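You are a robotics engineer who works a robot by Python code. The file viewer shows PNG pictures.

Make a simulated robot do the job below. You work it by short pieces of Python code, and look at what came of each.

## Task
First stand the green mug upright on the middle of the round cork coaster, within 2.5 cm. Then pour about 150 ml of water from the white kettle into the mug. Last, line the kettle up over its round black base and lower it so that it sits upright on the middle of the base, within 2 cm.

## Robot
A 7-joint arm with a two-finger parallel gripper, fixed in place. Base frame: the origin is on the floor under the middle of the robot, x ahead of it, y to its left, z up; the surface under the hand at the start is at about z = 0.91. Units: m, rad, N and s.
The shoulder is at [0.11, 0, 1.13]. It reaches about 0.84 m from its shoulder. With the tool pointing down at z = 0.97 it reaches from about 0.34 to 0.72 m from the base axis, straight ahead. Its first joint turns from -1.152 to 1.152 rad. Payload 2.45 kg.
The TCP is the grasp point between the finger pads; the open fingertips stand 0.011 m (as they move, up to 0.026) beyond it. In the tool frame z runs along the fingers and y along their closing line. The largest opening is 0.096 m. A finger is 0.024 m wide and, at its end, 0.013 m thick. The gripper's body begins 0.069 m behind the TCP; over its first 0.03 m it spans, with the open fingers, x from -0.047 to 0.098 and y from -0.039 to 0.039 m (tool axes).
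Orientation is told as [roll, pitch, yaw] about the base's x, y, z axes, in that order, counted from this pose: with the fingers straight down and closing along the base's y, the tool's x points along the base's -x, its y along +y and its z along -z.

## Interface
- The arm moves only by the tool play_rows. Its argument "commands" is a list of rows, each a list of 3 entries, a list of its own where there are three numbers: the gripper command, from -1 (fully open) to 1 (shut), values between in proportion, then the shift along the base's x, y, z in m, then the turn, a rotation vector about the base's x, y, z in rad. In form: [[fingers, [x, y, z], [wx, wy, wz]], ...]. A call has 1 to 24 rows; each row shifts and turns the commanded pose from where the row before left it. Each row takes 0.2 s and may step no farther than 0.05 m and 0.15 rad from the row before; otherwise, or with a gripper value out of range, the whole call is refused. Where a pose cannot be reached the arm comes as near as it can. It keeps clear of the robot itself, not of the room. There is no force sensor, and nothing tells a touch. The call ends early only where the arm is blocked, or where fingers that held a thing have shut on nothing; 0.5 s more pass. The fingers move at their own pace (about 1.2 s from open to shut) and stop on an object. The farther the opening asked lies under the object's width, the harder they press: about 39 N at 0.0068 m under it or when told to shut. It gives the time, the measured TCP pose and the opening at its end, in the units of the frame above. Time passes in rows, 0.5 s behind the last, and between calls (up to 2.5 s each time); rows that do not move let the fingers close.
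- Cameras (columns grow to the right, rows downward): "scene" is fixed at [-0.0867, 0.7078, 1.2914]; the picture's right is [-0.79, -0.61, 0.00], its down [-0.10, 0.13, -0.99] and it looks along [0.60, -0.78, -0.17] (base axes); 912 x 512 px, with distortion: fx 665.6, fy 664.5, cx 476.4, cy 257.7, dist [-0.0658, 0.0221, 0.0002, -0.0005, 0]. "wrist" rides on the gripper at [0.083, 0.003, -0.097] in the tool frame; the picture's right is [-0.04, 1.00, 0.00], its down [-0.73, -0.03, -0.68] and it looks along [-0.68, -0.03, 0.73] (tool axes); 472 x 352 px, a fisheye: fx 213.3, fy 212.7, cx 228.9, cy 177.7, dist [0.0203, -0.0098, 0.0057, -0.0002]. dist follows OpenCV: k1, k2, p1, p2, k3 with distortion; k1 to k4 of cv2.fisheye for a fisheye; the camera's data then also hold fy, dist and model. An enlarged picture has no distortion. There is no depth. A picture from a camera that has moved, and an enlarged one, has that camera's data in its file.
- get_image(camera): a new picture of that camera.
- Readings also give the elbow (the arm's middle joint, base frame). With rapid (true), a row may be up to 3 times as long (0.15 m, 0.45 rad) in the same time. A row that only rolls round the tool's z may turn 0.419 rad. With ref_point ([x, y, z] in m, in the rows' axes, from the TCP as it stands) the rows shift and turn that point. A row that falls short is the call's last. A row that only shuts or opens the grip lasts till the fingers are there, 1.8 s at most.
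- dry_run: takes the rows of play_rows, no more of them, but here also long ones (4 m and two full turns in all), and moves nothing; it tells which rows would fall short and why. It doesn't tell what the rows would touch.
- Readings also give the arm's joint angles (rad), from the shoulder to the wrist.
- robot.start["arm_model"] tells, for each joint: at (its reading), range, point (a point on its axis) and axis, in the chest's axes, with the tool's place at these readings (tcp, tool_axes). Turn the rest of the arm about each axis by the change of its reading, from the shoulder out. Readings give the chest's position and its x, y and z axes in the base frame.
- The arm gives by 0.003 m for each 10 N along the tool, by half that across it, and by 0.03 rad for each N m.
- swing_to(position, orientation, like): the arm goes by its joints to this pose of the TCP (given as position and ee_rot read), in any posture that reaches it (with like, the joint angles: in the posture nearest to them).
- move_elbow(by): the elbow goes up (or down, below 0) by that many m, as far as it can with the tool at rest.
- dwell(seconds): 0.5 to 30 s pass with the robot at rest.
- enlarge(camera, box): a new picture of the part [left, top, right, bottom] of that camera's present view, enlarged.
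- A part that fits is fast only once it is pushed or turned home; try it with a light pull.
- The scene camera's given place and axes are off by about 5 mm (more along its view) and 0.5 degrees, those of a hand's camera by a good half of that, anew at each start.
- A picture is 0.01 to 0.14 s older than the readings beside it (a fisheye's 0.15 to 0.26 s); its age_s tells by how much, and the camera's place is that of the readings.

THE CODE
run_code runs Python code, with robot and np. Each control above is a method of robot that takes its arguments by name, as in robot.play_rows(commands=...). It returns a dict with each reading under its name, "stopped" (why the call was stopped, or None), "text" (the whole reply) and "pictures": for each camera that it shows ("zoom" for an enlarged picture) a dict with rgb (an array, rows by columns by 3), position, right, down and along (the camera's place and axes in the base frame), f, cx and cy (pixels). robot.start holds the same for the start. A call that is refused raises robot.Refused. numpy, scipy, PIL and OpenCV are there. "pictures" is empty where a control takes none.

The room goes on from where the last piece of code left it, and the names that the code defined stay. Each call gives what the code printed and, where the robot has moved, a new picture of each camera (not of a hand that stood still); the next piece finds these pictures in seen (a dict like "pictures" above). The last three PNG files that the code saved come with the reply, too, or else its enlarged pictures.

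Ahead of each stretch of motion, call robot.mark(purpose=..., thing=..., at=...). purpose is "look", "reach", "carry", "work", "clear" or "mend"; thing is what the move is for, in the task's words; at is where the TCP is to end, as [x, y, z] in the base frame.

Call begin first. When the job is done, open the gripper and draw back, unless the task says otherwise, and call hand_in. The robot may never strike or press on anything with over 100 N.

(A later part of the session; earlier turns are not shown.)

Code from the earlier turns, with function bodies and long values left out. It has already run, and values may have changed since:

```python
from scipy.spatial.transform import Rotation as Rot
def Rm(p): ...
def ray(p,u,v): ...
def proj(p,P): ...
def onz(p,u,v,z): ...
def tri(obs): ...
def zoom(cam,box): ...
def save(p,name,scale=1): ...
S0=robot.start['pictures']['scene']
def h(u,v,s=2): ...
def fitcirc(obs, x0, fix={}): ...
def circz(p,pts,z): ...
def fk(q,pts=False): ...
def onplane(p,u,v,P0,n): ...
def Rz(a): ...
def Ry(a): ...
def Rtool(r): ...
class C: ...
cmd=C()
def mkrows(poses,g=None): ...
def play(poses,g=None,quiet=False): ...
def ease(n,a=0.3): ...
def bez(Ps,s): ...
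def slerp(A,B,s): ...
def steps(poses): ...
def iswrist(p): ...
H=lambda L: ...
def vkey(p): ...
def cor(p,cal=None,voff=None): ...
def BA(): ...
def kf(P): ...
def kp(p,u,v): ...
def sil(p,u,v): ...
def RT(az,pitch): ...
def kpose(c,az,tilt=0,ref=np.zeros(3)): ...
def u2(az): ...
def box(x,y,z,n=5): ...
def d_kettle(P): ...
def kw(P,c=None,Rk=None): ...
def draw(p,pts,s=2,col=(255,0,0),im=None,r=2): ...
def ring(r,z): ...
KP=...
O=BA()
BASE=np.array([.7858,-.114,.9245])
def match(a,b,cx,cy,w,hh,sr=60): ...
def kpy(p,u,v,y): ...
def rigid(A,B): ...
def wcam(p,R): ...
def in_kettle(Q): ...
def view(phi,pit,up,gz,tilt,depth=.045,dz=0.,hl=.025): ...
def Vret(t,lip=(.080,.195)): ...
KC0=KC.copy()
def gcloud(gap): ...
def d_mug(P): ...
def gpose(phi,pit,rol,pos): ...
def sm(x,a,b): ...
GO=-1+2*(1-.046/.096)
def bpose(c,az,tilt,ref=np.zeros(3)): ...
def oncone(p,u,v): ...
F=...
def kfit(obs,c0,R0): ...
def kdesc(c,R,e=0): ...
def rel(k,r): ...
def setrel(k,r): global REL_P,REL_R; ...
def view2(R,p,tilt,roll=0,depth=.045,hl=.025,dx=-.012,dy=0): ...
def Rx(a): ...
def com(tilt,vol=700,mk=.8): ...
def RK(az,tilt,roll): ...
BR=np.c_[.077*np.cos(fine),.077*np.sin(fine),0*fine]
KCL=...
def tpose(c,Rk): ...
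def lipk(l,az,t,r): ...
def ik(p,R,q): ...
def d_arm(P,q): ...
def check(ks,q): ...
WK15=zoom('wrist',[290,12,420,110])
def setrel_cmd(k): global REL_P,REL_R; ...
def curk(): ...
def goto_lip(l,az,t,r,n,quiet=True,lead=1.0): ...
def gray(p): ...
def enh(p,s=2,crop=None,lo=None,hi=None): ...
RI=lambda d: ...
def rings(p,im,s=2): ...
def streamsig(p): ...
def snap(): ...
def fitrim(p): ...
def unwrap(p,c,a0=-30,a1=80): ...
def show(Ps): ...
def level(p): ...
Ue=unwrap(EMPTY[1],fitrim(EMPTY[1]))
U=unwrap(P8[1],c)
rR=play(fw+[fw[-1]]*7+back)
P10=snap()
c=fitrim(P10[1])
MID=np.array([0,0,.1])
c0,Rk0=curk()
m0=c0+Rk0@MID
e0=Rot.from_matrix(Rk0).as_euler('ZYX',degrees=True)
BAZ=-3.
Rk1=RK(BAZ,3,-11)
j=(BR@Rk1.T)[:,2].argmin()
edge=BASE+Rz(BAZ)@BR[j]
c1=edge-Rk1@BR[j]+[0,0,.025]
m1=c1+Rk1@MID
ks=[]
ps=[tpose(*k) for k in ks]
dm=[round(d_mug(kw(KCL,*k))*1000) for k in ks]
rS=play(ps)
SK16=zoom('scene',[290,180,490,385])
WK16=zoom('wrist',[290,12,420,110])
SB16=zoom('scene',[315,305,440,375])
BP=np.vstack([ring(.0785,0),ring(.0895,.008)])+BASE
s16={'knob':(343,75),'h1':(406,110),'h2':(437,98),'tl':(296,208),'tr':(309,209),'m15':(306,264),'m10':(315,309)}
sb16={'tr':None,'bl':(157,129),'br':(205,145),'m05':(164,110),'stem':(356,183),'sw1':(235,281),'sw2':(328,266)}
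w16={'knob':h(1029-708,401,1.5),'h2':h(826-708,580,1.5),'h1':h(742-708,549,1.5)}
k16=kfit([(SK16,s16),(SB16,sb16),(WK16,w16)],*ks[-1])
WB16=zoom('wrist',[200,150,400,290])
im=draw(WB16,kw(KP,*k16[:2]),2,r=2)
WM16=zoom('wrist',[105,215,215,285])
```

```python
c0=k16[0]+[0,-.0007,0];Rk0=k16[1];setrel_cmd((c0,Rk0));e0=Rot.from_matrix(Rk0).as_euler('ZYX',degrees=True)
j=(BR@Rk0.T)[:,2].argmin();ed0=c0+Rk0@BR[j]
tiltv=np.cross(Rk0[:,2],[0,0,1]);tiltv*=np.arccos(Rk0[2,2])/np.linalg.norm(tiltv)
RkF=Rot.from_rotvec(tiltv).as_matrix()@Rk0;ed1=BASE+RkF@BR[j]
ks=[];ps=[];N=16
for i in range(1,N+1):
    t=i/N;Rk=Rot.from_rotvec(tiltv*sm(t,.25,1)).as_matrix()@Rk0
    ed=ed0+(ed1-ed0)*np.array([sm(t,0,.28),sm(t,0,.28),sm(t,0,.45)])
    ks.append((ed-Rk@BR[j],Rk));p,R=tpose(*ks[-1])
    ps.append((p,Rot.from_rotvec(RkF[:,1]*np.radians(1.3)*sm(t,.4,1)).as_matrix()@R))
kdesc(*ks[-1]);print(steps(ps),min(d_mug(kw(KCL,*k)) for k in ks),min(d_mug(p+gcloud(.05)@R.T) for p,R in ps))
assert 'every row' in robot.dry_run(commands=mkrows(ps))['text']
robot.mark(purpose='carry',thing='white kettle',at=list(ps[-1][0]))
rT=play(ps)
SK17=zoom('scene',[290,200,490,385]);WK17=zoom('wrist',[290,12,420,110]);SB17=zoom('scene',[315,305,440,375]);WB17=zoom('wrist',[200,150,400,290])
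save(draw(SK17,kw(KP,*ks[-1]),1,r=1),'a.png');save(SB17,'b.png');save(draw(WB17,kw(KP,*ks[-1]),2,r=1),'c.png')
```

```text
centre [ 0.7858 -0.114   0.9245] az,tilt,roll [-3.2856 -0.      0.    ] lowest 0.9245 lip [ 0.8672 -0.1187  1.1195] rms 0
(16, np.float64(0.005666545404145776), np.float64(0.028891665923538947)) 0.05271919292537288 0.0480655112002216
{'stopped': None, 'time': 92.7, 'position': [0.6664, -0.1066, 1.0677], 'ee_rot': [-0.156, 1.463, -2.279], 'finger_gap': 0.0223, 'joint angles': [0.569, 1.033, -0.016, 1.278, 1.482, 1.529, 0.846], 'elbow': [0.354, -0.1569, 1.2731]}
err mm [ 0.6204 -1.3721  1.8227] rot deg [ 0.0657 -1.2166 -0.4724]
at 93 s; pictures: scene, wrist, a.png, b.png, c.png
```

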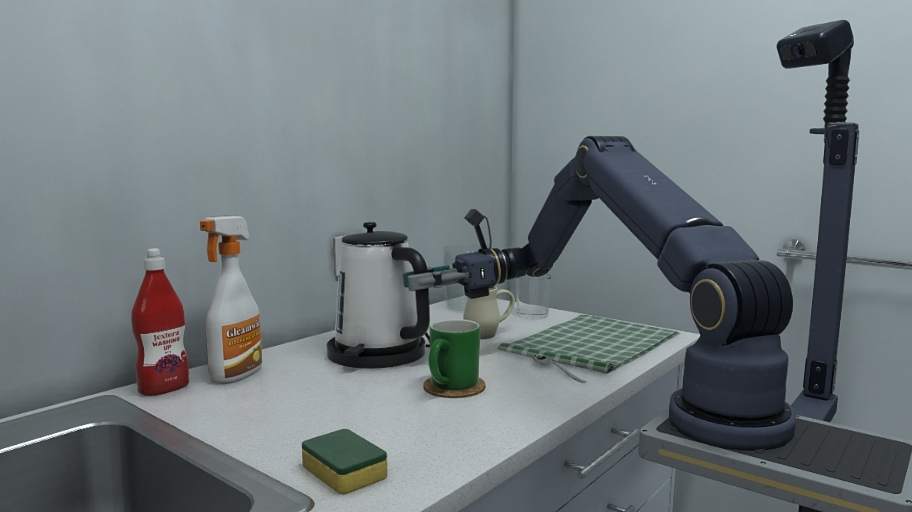

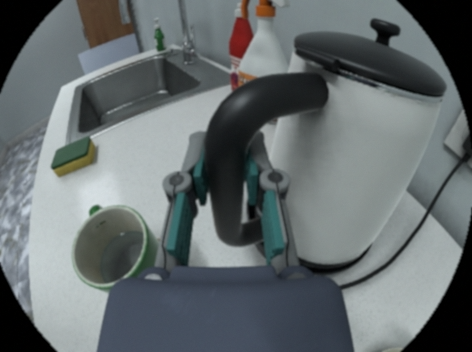

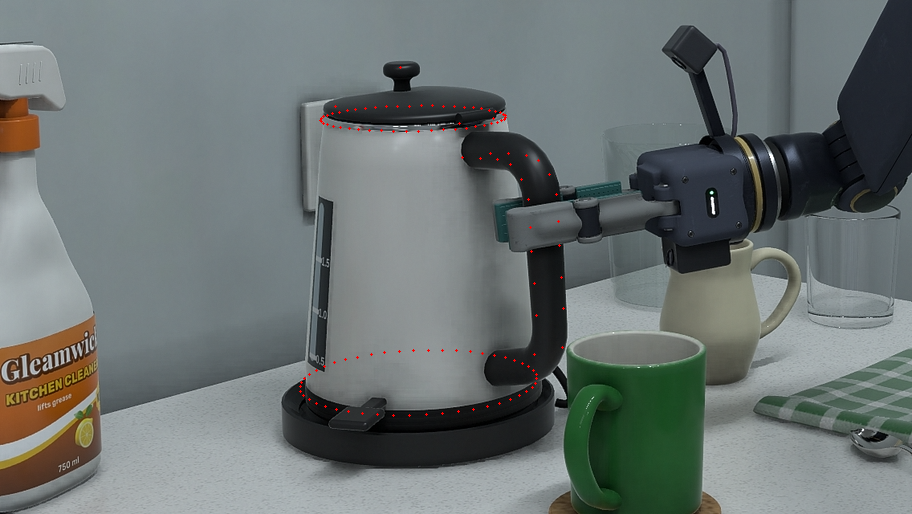

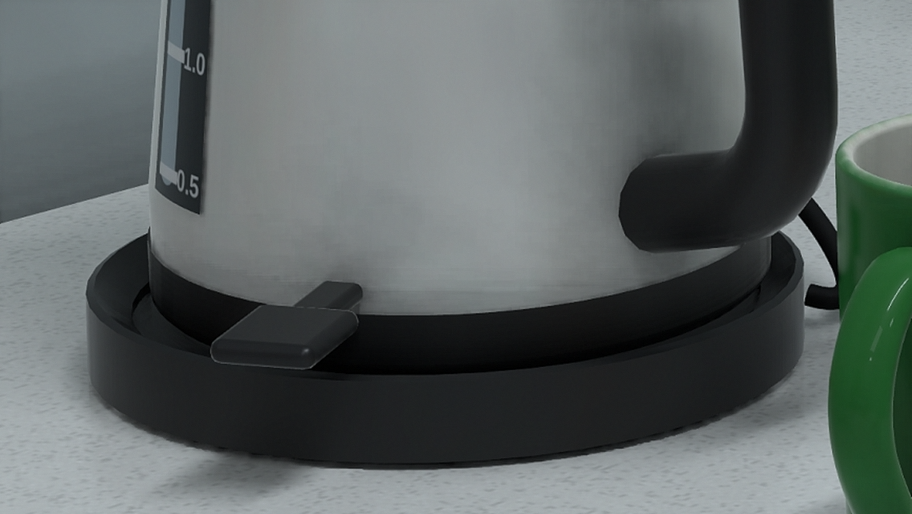

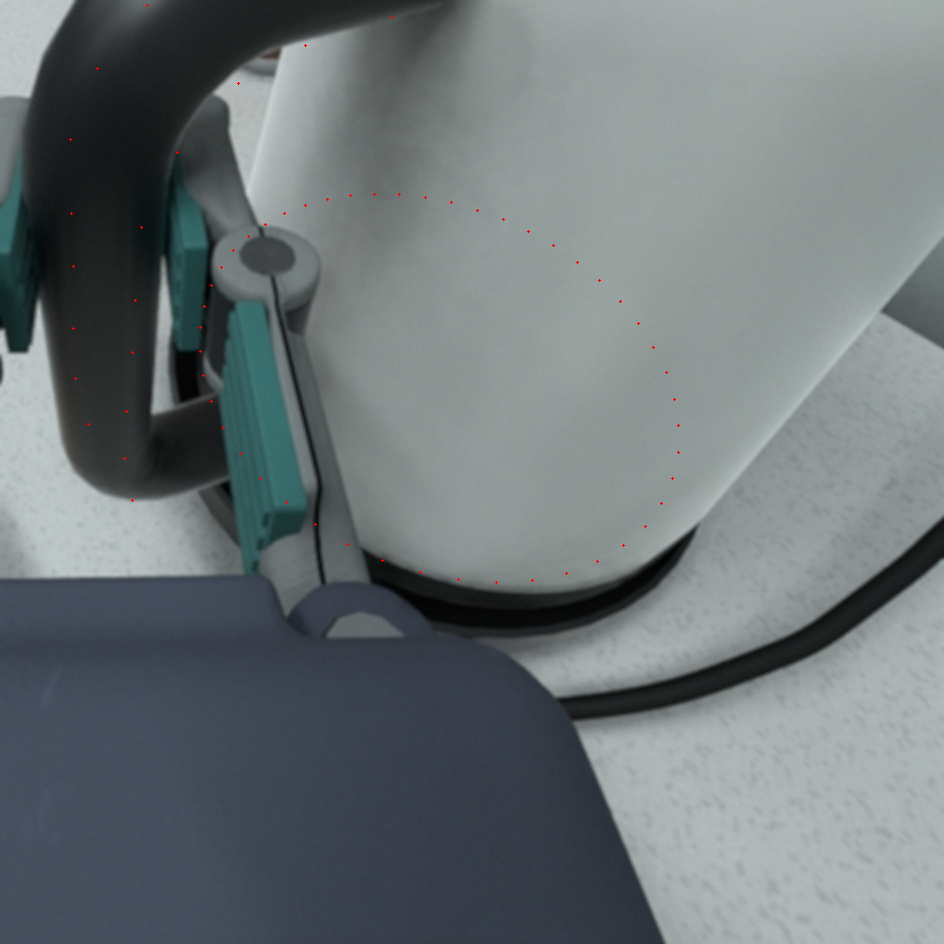

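```python
s17={'knob':(402,70),'h1':(461,117),'h2':(492,112),'tl':(319,196),'tr':(333,201),'m15':(318,259)}
sb17={'m10':(175,52),'bl':(155,189),'br':(201,214),'m05':(167,176),'stem':(343,283),'sw1':(212,349),'sw2':(308,353)}
mk=match(WK16,WK17,214,267,45,20);mh=match(WK16,WK17,58,378,40,22);print(mk,mh)
w17={k:tuple(np.array(v)+(mk if k=='knob' else mh)[:2]) for k,v in w16.items()}
k17=kfit([(SK17,s17),(SB17,sb17),(WK17,w17)],*ks[-1]);kdesc(*k17)
bandS=[(150,248),(175,274),(220,293),(270,305),(380,315),(450,315),(530,309),(600,298),(670,279),(725,258)]
bandW=H([(365,550),(420,575),(480,590),(540,593),(600,581),(640,563)])
for z in (.9405,.9415,.9425,.9435): print(circz(cor(SB17),bandS,z),circz(cor(WB17),bandW,z))
WM17=zoom('wrist',[65,198,165,295]);save(WM17,'a.png',2)
print(match(SB16,SB17,110,380,40,50,10),match(SB16,SB17,770,380,35,50,10))
```

```text
[-0.0889  1.873   0.9932] [-1.1764  0.1027  0.9434]
centre [ 0.7868 -0.1191  0.9288] az,tilt,roll [-5.0304 -0.4413 -1.0938] lowest 0.9272 lip [ 0.8668 -0.1224  1.1243] rms 0.56
(array([ 0.7932, -0.1231,  0.9405,  0.0764]), 0.44) (array([ 0.7898, -0.1203,  0.9405,  0.078 ]), 0.08)
(array([ 0.7907, -0.1206,  0.9415,  0.0762]), 0.44) (array([ 0.789 , -0.1205,  0.9415,  0.0776]), 0.08)
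(array([ 0.7881, -0.1182,  0.9425,  0.076 ]), 0.44) (array([ 0.7883, -0.1208,  0.9425,  0.0773]), 0.08)
(array([ 0.7856, -0.1158,  0.9435,  0.0757]), 0.44) (array([ 0.7876, -0.1211,  0.9435,  0.0769]), 0.08)
[-0.2153  0.3488  0.9963] [-6.5814  3.1701  0.9729]
at 93 s; pictures: a.png
```

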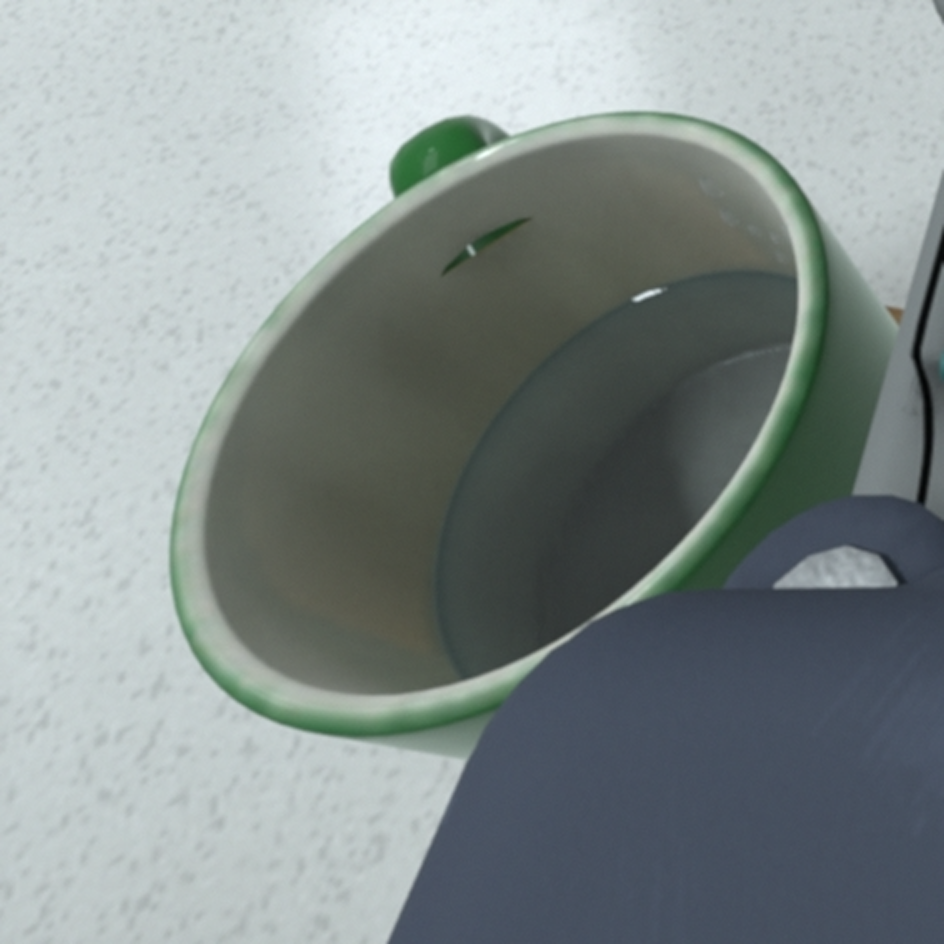

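```python
q=cor(WM17)
inn=H([(205,530),(235,415),(310,305),(420,205),(540,150),(650,135),(740,165),(790,240),(785,370),(730,480),(640,580),(520,658),(400,694),(290,678),(225,615)])
wl=H([(460,675),(440,630),(437,560),(460,475),(510,400),(580,330),(650,288),(720,272),(785,275)])
zr=min(np.arange(1.0,1.015,.0002),key=lambda z:abs(circz(q,inn,z)[0][3]-.0358));ci=circz(q,inn,zr);print(ci)
ds=[min(np.arange(.02,.08,.0002),key=lambda d:abs(np.linalg.norm(onz(q,*uv,zr-d)[:2]-ci[0][:2])-(.0358-.0021*d/.0863))) for uv in wl];print(np.round(ds,4))
hw=.0863-np.mean(ds);print('depth',hw,'ml',np.pi*(.0337+.00105*hw/.0863)**2*hw*1e6)
p0,R0=cmd.p.copy(),cmd.R.copy()
ps=[(p0+np.array([-.001*s,.0045*s,z]),Rz(.8*s)@Rx(.6*s)@Ry(-1.0*min(1,2*s))@R0) for s,z in zip((.15,.5,.85,1,1),(.0012,.0015,.001,.0003,0))]
robot.mark(purpose='carry',thing='white kettle',at=list(ps[-1][0]))
rU=play(ps)
SK18=zoom('scene',[290,200,490,385]);WK18=zoom('wrist',[290,12,420,110]);SB18=zoom('scene',[315,305,440,375]);WB18=zoom('wrist',[200,150,400,290])
def track(a,b,D,w=14): return {k:tuple(np.array(v)+match(a,b,int(v[0]),int(v[1]),w,w,28)[:2]) for k,v in D.items()}
s18=track(SK17,SK18,s17,10);sb18=track(SB17,SB18,sb17);w18=track(WK17,WK18,w17,20)
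k18=kfit([(SK18,s18),(SB18,sb18),(WK18,w18)],*ks[-1]);kdesc(*k18)
save(SB18,'a.png');save(WB18,'b.png',2)
```

```text
(array([ 0.5625, -0.0718,  1.0112,  0.0358]), 0.23)
[0.045  0.0444 0.0442 0.0436 0.044  0.0432 0.0424 0.043  0.043 ]
depth 0.042655555555555696 ml 156.9132800975569
{'stopped': None, 'time': 93.8, 'position': [0.6645, -0.102, 1.0676], 'ee_rot': [-0.122, 1.477, -2.226], 'finger_gap': 0.0223, 'joint angles': [0.569, 1.044, -0.007, 1.271, 1.48, 1.543, 0.838], 'elbow': [0.3568, -0.1584, 1.2671]}
err mm [-0.2796 -1.2721  1.7227] rot deg [-0.02   -0.8749 -0.1785]
centre [ 0.7871 -0.1148  0.9291] az,tilt,roll [-4.6776 -0.9018 -1.2542] lowest 0.9271 lip [ 0.8656 -0.1169  1.1254] rms 0.55
at 94 s; pictures: scene, wrist, a.png, b.png
```

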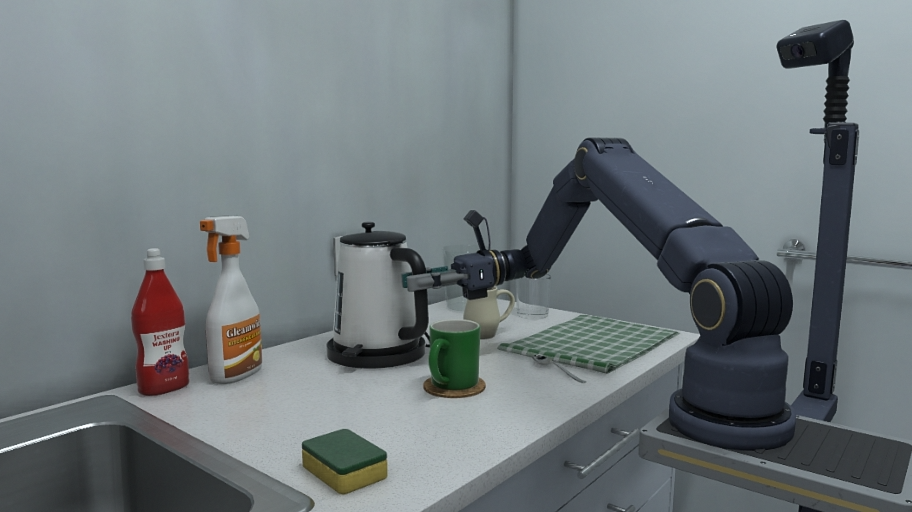

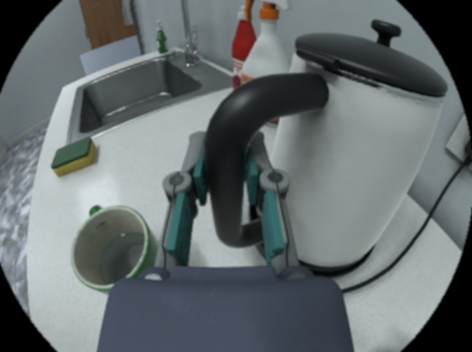

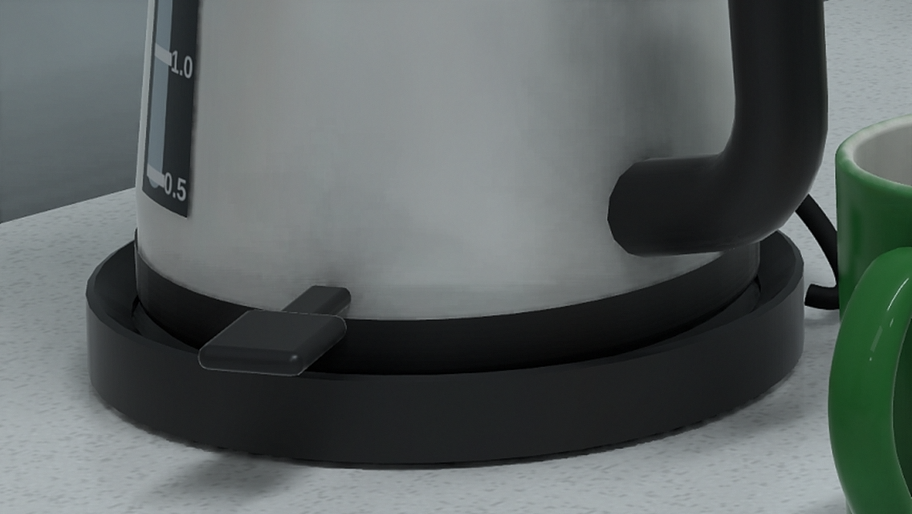

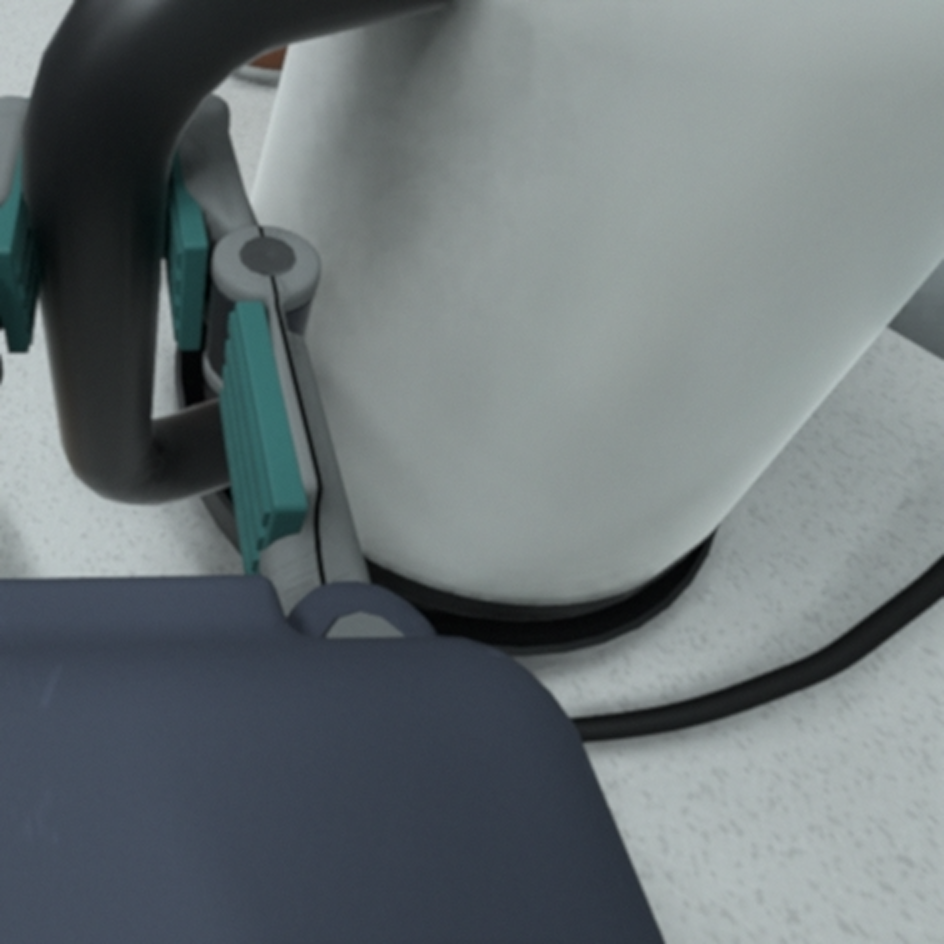

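```python
KC=np.array([.787,-.115,.927]);KAZ=-4.7
p0,R0=cmd.p.copy(),cmd.R.copy();zt=R0[:,2]
end=p0-.115*zt+[-.01,0,.055]
ps=[(p0,R0)]+[(bez([p0,p0-.06*zt,p0-.10*zt,end],s),R0) for s in ease(10,.4)]
gs=[GO]*7+[-.3,-.7,-1,-1]
dk=[round(d_kettle(p+gcloud(.048*(1-g))@R.T)*1000) for (p,R),g in zip(ps,gs)];dm=[round(d_mug(p+gcloud(.048*(1-g))@R.T)*1000) for (p,R),g in zip(ps,gs)];print(dk,dm)
d=robot.dry_run(commands=mkrows(ps,gs));print(d['text'])
assert 'every row' in d['text'] and min(dk)>=6 and min(dm)>15
robot.mark(purpose='clear',thing='white kettle',at=list(end))
rV=play(ps,g=gs)
SK19=zoom('scene',[290,200,490,385]);SB19=zoom('scene',[315,305,440,375]);SE=zoom('scene',[110,200,700,510])
k19=kfit([(SK19,track(SK17,SK19,s17,10)),(SB19,track(SB17,SB19,sb17))],*ks[-1]);kdesc(*k19)
save(SK19,'a.png');save(SB19,'b.png');save(SE,'c.png')
```

```text
[7, 7, 7, 8, 21, 37, 53, 68, 80, 88, 90] [47, 47, 49, 53, 57, 64, 75, 87, 100, 111, 116]
every row is in reach
{'stopped': None, 'time': 97.5, 'position': [0.5975, -0.2009, 1.1333], 'ee_rot': [-0.227, 1.463, -2.325], 'finger_gap': 0.0958, 'joint angles': [0.764, 0.946, -0.054, 1.211, 1.37, 1.758, 0.97], 'elbow': [0.3089, -0.1923, 1.2949]}
err mm [ 0.3912 -1.3496  0.8822] rot deg [-0.2374  0.1046  0.1368]
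centre [ 0.787  -0.1155  0.9267] az,tilt,roll [-6.3779 -0.4419  0.2045] lowest 0.926 lip [ 0.8664 -0.1251  1.1223] rms 0.53
at 98 s; pictures: scene, wrist, a.png, b.png, c.png
```

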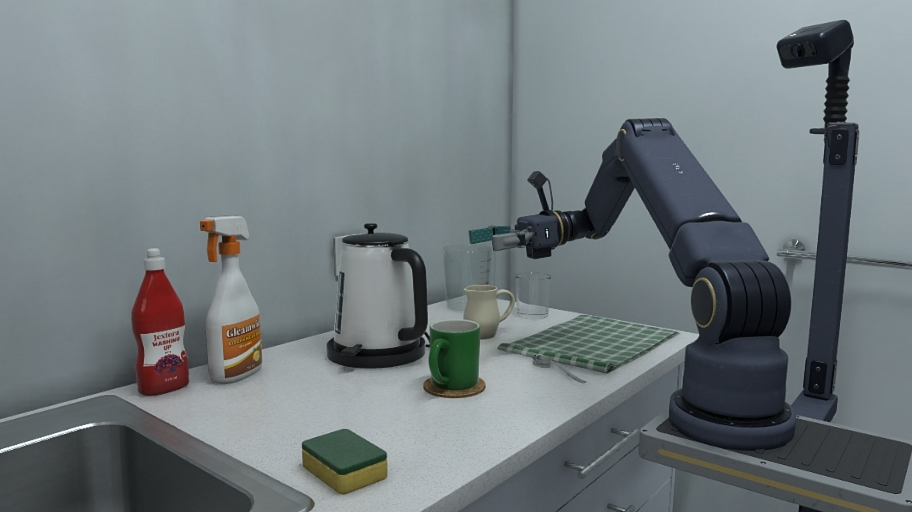

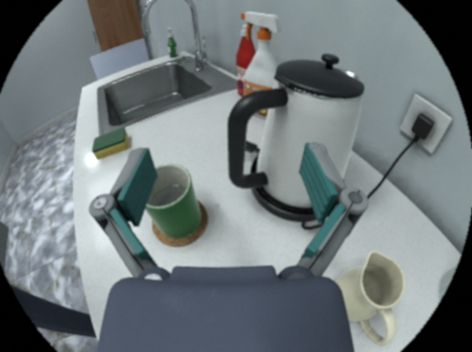

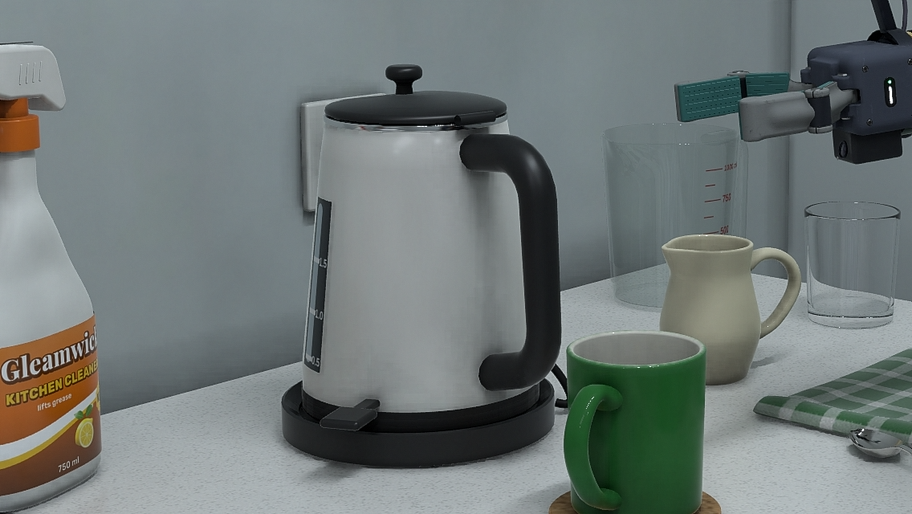

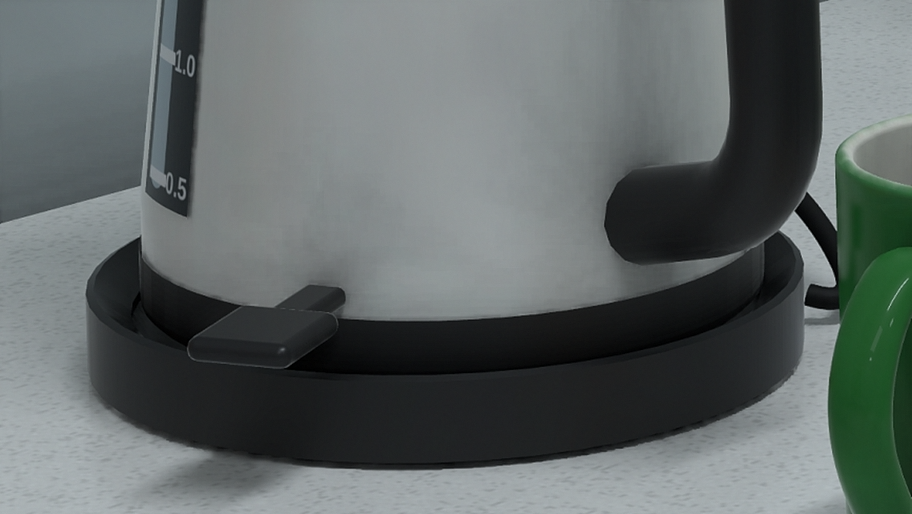

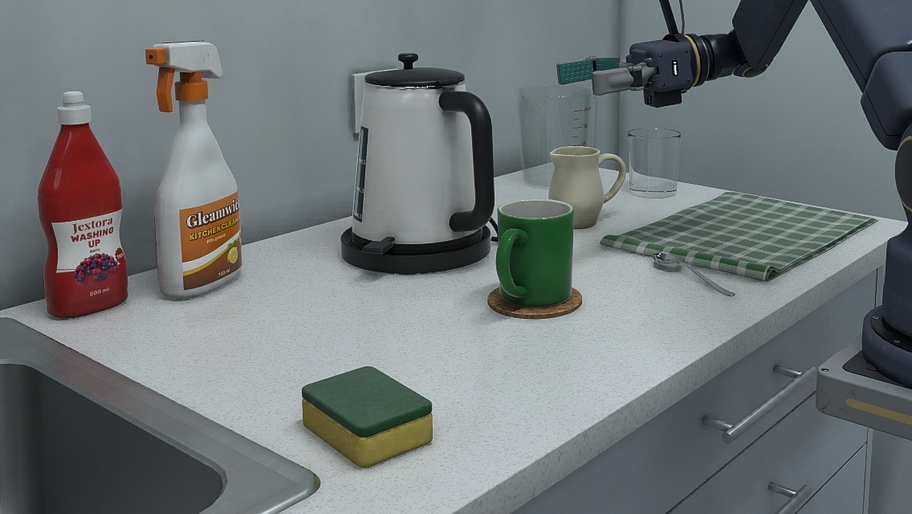

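```python
WE=zoom('wrist',[135,155,235,260]);WE2=zoom('wrist',[215,45,375,240])
t=track(SB17,SB19,sb17)
for k in ('sw1','sw2'): print(k,'seen',np.round(t[k],1),'expected if unmoved',proj(cor(SB19),k19[0]+k19[1]@F[k])[0].round(1))
Sn=seen['scene']
for n,uv in dict(red=(163,350),sponge=(345,465),jug=(485,300),towel=(600,340),spoon=(560,372),glass=(532,295)).items(): print(n,match(S0,Sn,*uv,18,14,12))
save(WE,'a.png',2);save(WE2,'b.png',2)
```

```text
sw1 seen [189. 347.] expected if unmoved [192.4 342. ]
sw2 seen [284.9 352. ] expected if unmoved [284.8 351.8]
red [-0.0043 -0.0013  0.9975]
sponge [0.0402 0.0649 0.9922]
jug [ 0.1271 -0.0268  0.9111]
towel [0.0025 0.0049 0.968 ]
spoon [0.0059 0.0444 0.9726]
glass [0.0438 0.0223 0.9961]
at 98 s; pictures: a.png, b.png
```

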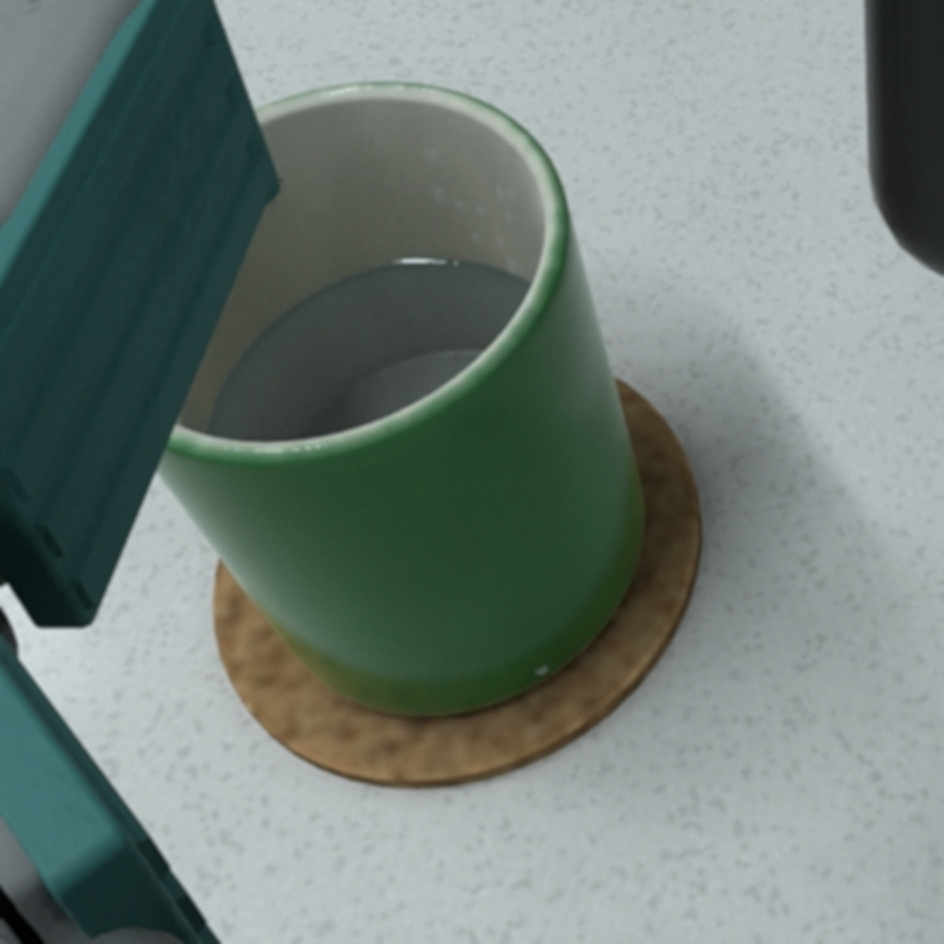

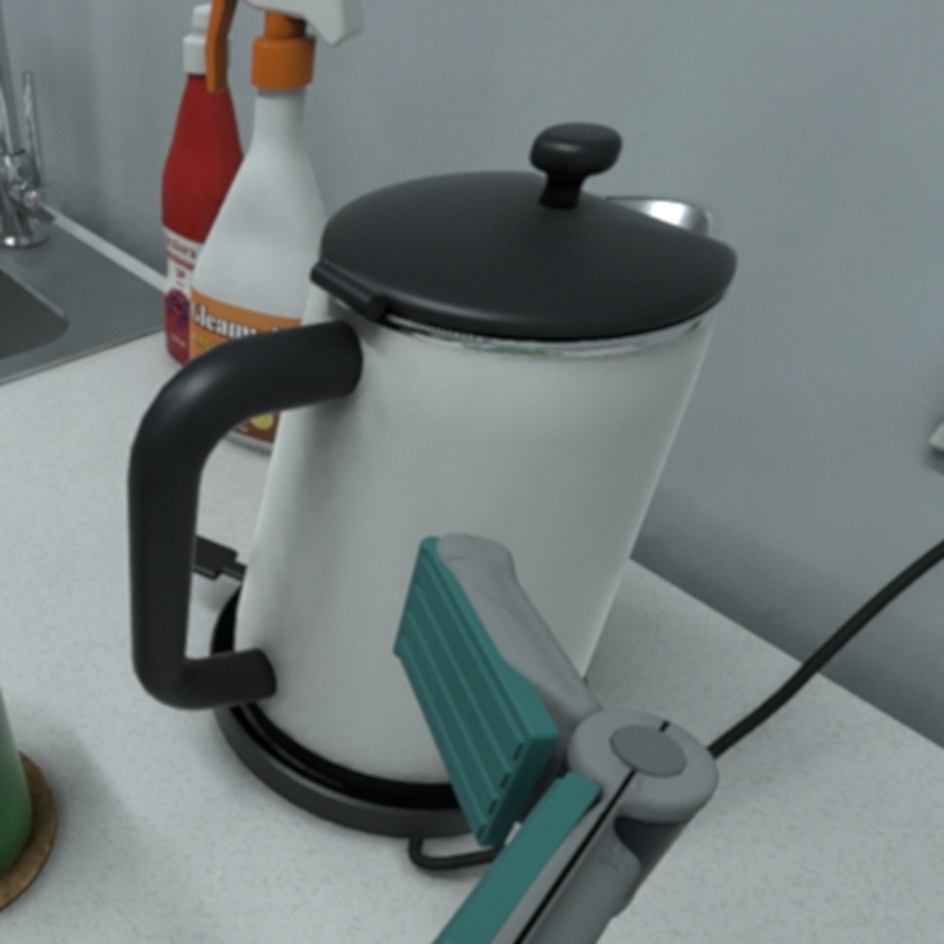

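Request:
hand_in()

```text
Handed in.
```

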